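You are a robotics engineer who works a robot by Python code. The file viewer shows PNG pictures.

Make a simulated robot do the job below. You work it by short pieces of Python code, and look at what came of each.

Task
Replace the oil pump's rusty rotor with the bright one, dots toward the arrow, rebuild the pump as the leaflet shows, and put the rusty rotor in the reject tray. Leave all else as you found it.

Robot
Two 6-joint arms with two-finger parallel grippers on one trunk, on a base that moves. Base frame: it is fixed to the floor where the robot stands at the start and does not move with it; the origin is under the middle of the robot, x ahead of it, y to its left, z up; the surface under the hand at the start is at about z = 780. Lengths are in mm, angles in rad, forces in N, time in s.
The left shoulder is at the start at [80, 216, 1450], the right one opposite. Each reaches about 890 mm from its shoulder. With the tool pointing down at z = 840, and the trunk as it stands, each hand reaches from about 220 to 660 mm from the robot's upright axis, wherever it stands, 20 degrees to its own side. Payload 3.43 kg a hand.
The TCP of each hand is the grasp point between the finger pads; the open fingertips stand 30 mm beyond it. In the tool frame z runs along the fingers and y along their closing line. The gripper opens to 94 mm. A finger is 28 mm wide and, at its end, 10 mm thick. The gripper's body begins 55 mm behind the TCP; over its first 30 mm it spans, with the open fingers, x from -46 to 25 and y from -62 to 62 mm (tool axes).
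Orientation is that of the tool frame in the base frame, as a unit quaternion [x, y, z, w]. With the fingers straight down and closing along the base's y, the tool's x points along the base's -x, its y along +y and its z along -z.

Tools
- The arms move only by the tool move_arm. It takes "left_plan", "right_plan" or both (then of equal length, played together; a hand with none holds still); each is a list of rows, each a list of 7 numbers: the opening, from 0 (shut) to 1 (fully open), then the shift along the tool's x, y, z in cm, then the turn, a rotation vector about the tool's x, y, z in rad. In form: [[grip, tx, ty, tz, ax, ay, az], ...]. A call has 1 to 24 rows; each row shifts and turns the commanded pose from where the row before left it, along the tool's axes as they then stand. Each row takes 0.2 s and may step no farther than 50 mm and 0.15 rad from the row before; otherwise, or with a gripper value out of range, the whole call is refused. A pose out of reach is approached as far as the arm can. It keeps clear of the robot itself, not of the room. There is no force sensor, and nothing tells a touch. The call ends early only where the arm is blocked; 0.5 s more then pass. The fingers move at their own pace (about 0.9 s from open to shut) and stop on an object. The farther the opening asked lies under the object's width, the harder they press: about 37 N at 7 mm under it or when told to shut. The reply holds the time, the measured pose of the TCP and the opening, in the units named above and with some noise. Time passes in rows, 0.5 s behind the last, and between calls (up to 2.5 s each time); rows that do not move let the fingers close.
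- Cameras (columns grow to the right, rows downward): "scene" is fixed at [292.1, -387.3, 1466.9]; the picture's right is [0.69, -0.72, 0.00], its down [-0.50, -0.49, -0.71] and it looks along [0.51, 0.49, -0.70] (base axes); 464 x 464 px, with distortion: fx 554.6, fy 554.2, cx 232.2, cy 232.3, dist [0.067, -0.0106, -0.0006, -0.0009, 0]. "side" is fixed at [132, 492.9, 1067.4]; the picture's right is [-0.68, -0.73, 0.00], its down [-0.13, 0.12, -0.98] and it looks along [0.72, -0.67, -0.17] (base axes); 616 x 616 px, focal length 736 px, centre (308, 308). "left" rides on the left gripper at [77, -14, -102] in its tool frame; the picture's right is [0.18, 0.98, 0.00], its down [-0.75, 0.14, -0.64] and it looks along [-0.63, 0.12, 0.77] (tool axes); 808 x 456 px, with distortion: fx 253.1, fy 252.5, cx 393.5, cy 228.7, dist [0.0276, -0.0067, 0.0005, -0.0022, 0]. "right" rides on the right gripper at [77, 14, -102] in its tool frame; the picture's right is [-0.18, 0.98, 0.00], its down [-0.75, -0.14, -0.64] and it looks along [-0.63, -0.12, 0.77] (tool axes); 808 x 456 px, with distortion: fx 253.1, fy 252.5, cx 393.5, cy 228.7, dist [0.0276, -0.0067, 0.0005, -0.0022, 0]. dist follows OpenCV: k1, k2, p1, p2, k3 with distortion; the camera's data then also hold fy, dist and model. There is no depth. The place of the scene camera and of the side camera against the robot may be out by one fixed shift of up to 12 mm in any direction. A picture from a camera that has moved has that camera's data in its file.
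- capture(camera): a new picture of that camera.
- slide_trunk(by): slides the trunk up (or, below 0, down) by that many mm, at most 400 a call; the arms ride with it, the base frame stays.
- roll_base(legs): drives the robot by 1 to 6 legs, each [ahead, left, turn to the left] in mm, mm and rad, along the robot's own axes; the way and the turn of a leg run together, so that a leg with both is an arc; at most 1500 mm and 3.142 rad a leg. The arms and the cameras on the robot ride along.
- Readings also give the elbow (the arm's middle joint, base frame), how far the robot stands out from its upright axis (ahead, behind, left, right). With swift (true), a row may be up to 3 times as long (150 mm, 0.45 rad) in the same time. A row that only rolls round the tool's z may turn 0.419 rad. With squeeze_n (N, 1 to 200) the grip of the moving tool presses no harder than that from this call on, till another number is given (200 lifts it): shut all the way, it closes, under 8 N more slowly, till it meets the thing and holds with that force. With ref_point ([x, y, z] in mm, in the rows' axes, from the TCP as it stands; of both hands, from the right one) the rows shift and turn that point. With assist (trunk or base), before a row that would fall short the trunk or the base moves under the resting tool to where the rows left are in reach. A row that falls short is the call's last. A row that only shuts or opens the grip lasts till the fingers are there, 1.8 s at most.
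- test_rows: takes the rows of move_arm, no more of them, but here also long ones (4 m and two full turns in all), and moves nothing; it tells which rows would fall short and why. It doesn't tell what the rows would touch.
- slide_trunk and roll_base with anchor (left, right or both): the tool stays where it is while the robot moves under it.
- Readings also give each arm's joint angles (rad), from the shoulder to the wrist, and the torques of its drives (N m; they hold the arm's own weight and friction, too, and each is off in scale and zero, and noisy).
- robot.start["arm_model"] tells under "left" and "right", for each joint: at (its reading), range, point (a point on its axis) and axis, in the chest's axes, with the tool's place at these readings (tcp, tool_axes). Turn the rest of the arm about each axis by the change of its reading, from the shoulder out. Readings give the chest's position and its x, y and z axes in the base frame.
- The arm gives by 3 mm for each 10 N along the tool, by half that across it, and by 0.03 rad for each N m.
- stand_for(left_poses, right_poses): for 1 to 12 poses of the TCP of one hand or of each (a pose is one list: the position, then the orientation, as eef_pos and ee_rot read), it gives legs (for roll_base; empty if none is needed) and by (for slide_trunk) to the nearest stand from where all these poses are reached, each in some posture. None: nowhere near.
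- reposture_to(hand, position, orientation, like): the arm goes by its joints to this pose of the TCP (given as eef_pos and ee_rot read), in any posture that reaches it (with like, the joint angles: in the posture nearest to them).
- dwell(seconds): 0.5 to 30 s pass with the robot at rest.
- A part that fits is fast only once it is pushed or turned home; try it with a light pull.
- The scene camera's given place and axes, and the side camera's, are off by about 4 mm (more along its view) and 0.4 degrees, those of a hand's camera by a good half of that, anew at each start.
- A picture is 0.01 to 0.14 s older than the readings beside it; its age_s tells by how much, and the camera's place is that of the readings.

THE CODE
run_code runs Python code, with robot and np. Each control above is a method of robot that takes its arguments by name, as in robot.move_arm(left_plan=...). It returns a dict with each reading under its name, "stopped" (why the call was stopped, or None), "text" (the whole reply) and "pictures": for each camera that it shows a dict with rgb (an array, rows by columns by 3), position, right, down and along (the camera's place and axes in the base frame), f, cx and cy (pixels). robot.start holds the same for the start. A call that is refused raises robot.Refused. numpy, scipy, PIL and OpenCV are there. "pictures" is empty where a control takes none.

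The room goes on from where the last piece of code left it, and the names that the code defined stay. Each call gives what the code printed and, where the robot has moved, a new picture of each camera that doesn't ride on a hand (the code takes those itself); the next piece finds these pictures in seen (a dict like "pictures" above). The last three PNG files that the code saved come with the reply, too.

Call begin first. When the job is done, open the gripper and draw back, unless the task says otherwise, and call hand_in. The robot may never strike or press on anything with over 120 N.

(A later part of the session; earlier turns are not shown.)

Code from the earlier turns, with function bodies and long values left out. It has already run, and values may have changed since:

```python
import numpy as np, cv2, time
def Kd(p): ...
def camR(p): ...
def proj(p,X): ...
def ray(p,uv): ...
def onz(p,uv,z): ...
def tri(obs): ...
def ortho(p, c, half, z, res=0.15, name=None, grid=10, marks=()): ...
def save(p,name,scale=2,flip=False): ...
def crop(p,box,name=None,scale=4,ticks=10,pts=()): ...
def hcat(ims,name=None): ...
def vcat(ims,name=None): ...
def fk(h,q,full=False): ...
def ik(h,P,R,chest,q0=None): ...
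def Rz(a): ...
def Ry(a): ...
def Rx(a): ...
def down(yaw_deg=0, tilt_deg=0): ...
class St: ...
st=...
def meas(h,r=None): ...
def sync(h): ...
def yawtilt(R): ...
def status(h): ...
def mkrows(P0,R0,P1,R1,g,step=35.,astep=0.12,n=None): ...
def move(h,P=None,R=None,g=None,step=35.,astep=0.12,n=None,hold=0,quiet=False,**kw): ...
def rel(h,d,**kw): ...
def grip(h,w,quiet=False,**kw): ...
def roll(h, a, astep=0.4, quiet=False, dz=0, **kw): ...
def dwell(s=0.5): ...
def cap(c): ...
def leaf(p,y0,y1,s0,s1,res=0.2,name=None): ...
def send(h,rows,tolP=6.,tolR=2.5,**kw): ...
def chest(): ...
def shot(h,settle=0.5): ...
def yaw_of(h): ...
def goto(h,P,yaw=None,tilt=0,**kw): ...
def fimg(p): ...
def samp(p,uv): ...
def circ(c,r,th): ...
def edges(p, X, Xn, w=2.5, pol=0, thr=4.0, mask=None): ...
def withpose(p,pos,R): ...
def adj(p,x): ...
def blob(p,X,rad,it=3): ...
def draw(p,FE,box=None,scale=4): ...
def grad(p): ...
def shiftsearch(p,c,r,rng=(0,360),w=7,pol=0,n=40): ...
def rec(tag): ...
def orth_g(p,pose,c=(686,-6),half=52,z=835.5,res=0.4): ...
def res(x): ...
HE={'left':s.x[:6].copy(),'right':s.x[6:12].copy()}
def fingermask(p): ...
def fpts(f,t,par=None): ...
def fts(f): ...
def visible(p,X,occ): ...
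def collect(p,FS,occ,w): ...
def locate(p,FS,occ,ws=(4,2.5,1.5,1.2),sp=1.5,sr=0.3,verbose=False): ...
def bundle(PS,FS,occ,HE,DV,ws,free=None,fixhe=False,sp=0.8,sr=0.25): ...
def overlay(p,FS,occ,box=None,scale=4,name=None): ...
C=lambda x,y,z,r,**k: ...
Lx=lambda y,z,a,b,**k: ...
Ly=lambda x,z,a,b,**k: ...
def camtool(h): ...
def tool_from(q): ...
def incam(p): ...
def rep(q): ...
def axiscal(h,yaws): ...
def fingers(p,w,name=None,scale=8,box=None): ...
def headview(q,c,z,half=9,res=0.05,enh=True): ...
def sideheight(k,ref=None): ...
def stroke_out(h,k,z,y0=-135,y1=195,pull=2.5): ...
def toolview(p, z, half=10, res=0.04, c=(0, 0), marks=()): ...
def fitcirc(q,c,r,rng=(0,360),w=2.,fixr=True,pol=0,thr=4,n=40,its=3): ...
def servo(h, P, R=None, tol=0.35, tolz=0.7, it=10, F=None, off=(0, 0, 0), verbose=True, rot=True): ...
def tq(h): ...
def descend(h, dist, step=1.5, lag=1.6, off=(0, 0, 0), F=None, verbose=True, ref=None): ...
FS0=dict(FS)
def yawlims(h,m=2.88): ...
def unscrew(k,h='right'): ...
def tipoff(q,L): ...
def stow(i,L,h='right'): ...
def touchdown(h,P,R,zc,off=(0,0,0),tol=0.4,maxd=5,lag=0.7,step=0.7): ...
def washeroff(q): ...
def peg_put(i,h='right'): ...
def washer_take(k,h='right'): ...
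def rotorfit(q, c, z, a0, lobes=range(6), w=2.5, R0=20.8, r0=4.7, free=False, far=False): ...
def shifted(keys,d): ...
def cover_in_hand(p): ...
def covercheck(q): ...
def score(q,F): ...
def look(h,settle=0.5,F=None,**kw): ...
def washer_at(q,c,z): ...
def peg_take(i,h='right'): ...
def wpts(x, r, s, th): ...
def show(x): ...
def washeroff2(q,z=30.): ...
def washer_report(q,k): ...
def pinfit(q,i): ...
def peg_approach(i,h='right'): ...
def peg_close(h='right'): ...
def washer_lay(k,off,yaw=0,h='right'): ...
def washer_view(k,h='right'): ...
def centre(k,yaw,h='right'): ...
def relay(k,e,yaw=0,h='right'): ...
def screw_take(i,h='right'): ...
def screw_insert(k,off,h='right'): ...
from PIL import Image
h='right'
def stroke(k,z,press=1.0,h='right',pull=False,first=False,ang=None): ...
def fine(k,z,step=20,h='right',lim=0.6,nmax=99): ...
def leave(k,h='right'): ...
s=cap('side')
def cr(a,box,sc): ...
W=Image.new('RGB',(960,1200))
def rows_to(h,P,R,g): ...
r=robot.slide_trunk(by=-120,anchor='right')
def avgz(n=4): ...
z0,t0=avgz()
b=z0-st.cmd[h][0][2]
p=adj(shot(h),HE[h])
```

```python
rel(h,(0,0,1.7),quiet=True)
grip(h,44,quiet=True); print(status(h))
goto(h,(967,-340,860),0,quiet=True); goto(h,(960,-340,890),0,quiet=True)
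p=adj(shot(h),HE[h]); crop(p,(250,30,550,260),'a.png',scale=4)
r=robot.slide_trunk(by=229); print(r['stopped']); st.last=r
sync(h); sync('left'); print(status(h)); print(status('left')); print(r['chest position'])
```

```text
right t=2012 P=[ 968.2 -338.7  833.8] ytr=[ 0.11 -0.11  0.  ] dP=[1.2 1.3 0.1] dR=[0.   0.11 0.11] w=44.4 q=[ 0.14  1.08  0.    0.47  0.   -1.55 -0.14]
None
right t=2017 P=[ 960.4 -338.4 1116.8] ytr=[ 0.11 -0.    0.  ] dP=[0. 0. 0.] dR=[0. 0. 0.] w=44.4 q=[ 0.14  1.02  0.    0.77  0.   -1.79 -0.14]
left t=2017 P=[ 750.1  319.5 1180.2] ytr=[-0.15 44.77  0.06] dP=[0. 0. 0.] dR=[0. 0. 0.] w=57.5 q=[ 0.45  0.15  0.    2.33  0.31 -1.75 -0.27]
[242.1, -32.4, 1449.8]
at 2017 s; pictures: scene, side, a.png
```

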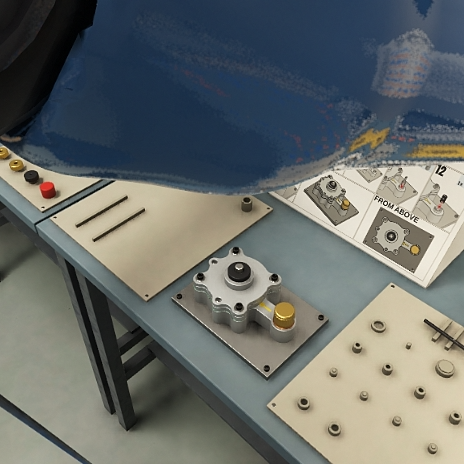

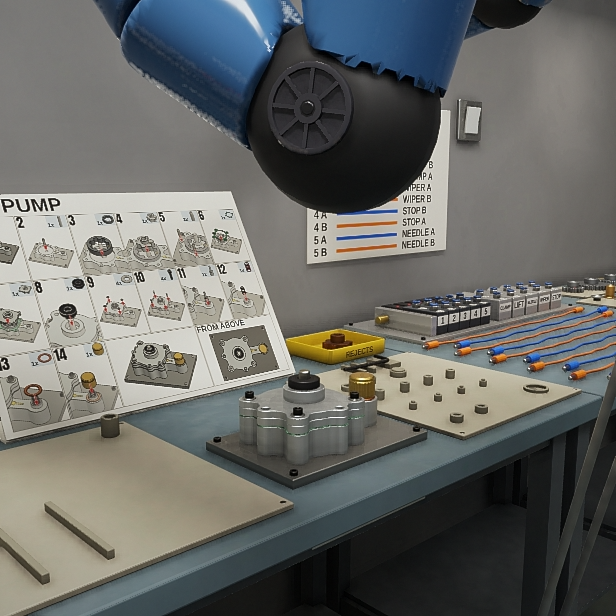

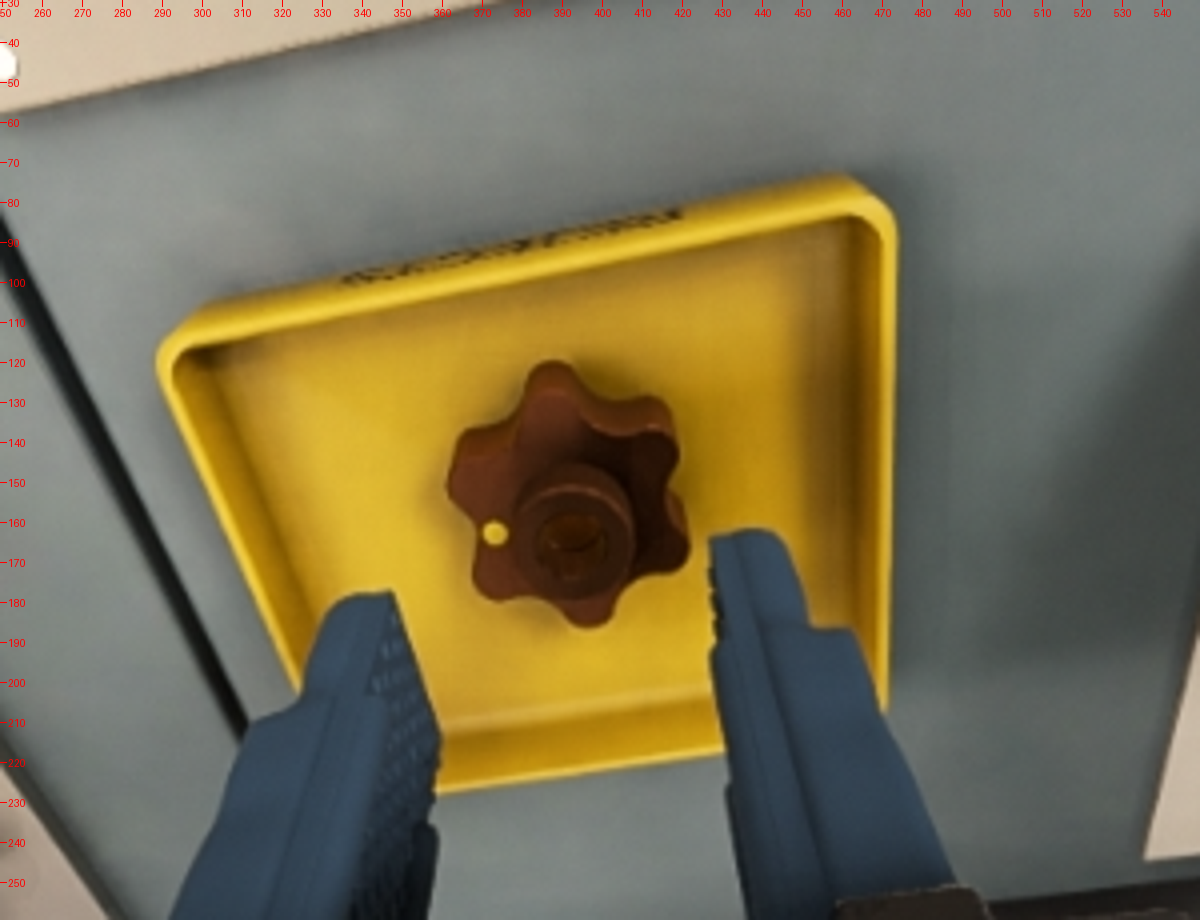

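```python
goto(h,(800,-280,1050),0,tilt=15,quiet=True)
grip(h,94,quiet=True)
goto(h,(700,-20,915),0,quiet=True)
q=look(h); print(rep(q))
for k in (1,2,3,4):
    par=FS0['h%d'%k]['par']
    x,n,m=fitcirc(q,tuple(par[:3]),par[3],(-100,100),w=2.0); print('head',k,None if x is None else (x[:2]-par[:2]).round(2),n,round(m,2))
Image.fromarray(q['rgb']).resize((1616,912),Image.LANCZOS).save('a.png')
s=cap('side')
S00=robot.start['pictures']['side']['rgb']
W=Image.new('RGB',(1232,616)); W.paste(Image.fromarray(S00),(0,0)); W.paste(Image.fromarray(s['rgb']),(616,0)); W.save('b.png')
```

```text
vis [700.24 -19.23 916.72] ytr [-0.27 -0.02  0.12]  vis-cmd [0.24 0.77 1.72] fit (667, 0.134) dx [-1.69  0.01 -0.62 -0.05  0.11  0.03]
head 1 [-0.18 -0.34] 29 0.16
head 2 [-0.45  0.28] 40 0.09
head 3 [0.08 0.11] 38 0.1
Traceback (most recent call last):
  File "code109", line 6, in <module>
    par=FS0['h%d'%k]['par']
        ~~~^^^^^^^^^
KeyError: 'h4'
at 2022 s; pictures: scene, side
```

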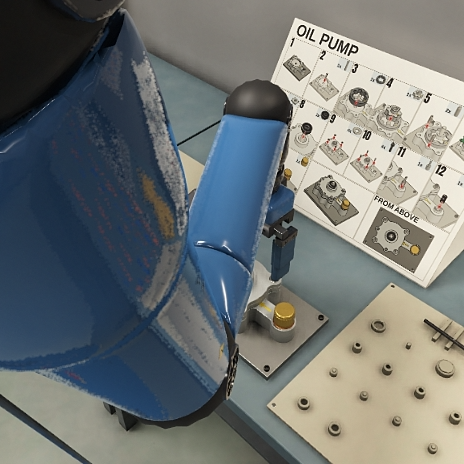

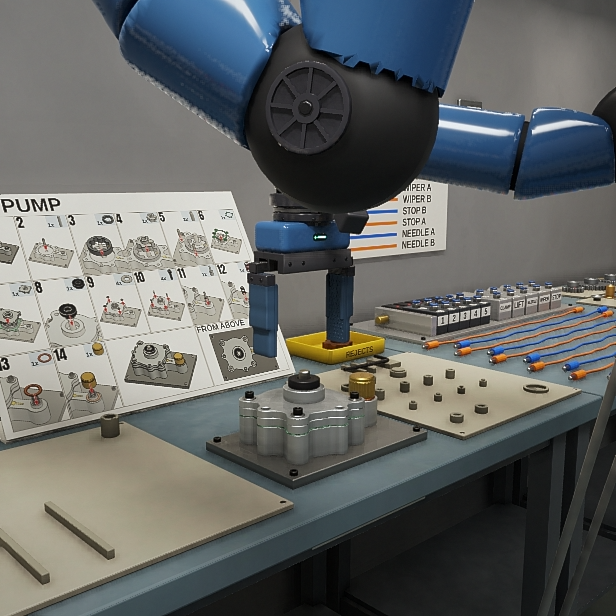

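```python
Image.fromarray(q['rgb'][0:260,230:570]).resize((1360,1040),Image.LANCZOS).save('a.png')
goto(h,(680,-200,1000),0,tilt=10,quiet=True)
r=robot.test_rows(right_plan=rows_to(h,(640,-330,1080),down(0,35),1.0)); print(r['text'][:200])
if 'every row' in r['text']: goto(h,(640,-330,1080),0,tilt=35,quiet=True)
grip('left',94,quiet=True)
dwell(2)
print(status(h)); print(status('left'))
s=cap('side'); sc=cap('scene')
S00=robot.start['pictures']['side']['rgb']
W=Image.new('RGB',(1232,616)); W.paste(Image.fromarray(S00),(0,0)); W.paste(Image.fromarray(s['rgb']),(616,0)); W.save('b.png')
S00=robot.start['pictures']['scene']['rgb']
W=Image.new('RGB',(928,464)); W.paste(Image.fromarray(S00),(0,0)); W.paste(Image.fromarray(sc['rgb']),(464,0)); W.resize((1392,696),Image.LANCZOS).save('c.png')
```

```text
every row is in reach
right t=2029 P=[ 639.  -327.8 1082.4] ytr=[-0.05 35.02 -0.22] dP=[-1.   2.2  2.4] dR=[-0.18 -0.02 -0.18] w=93.8 q=[ 0.38 -0.27  0.    2.48  0.21 -1.63 -0.3 ]
left t=2029 P=[ 750.4  319.7 1180.5] ytr=[-0.15 44.77  0.06] dP=[0.3 0.2 0.3] dR=[0. 0. 0.] w=93.7 q=[ 0.45  0.15  0.    2.33  0.31 -1.75 -0.27]
at 2029 s; pictures: scene, side, a.png, b.png, c.png
```

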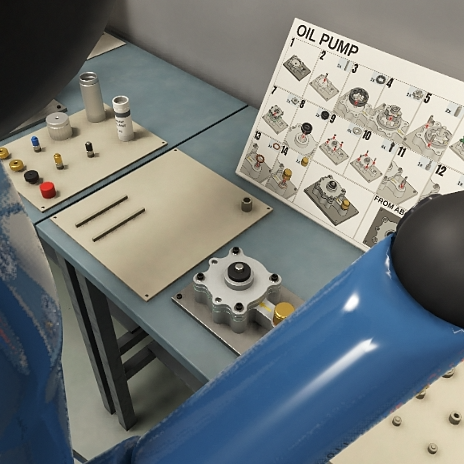

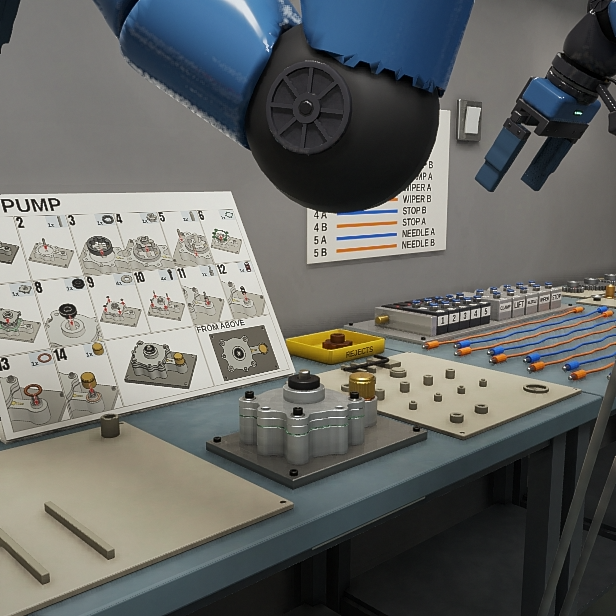

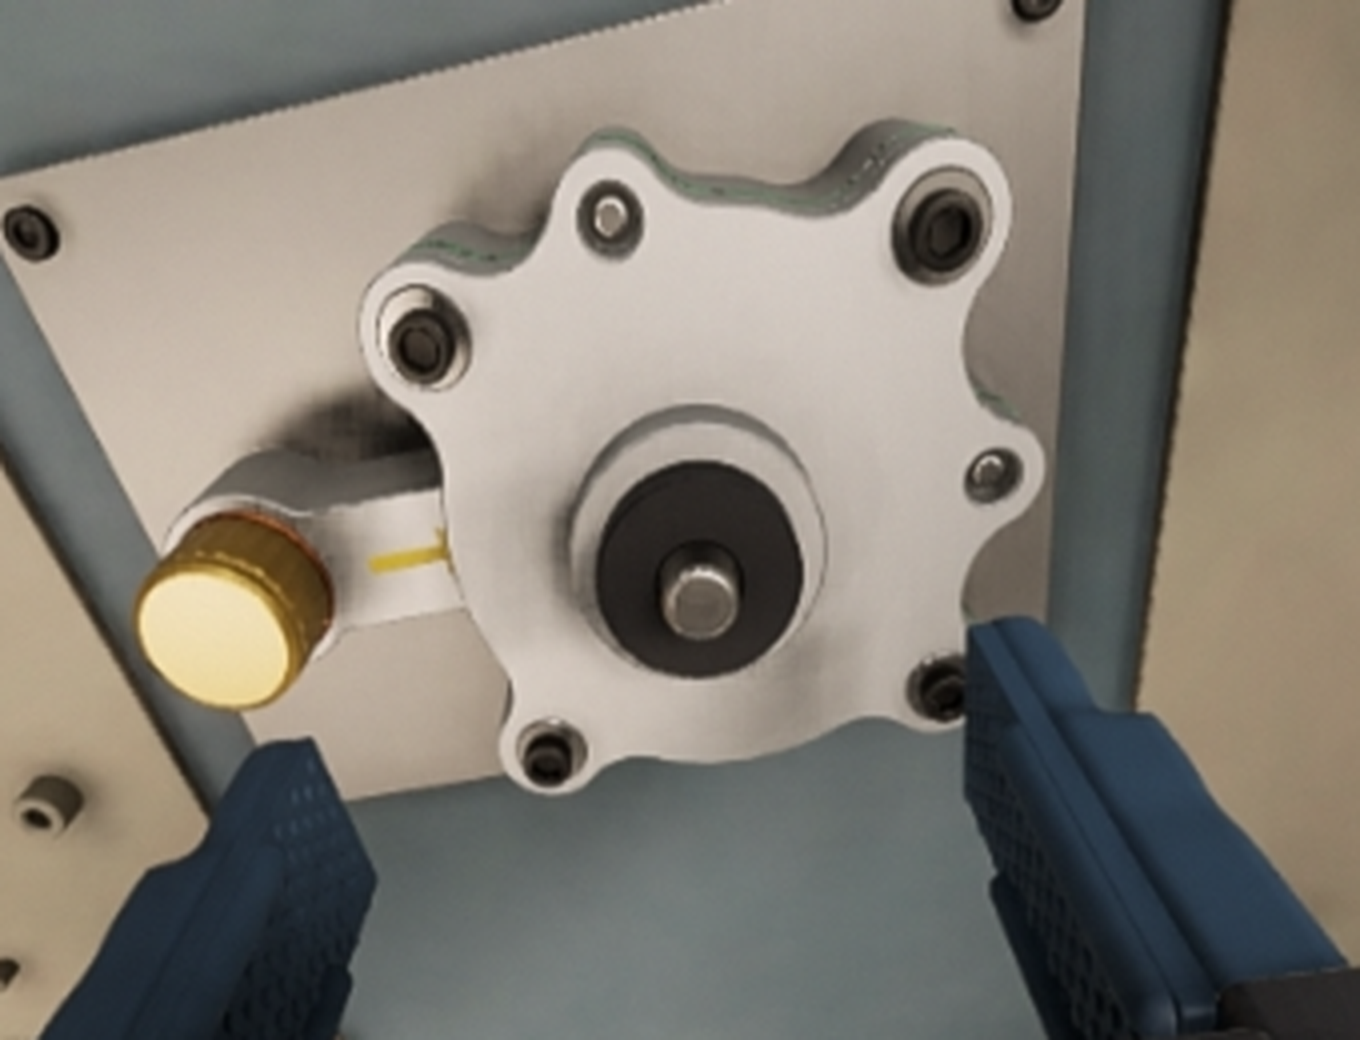

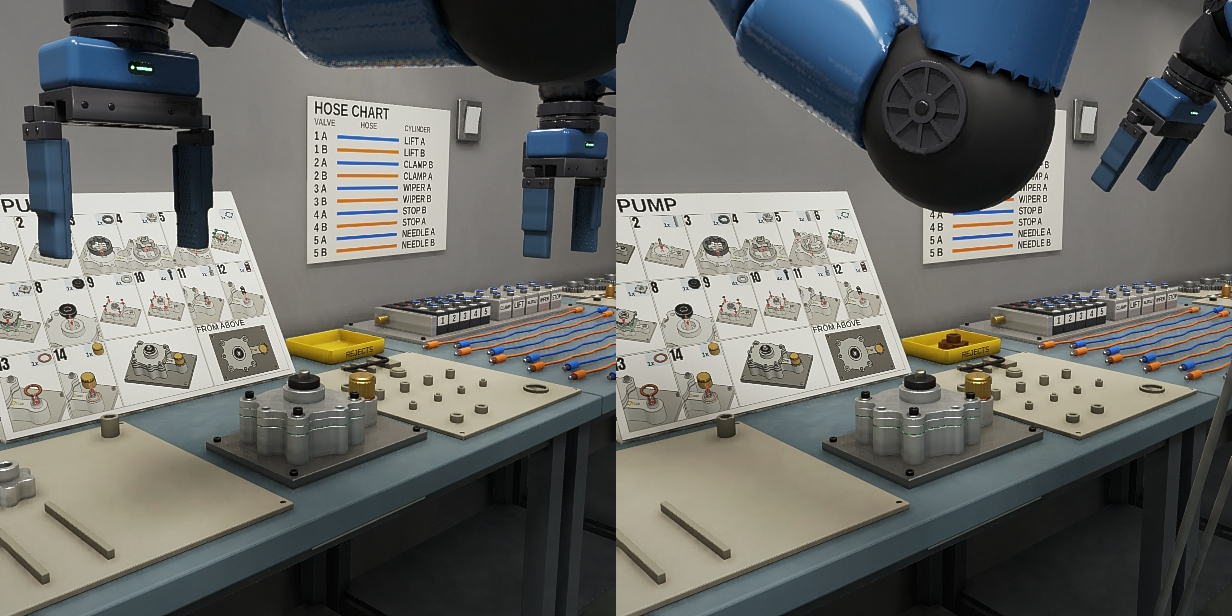

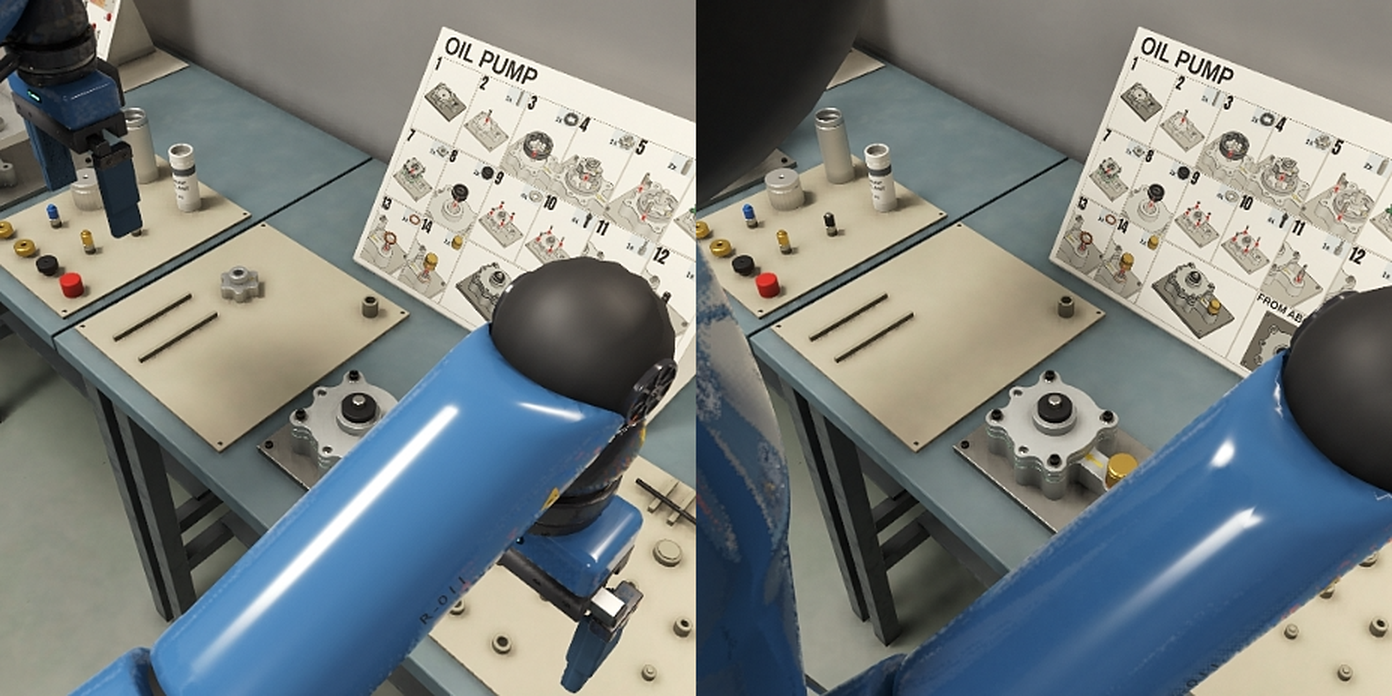

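Request:
hand_in()

```text
Handed in.
```

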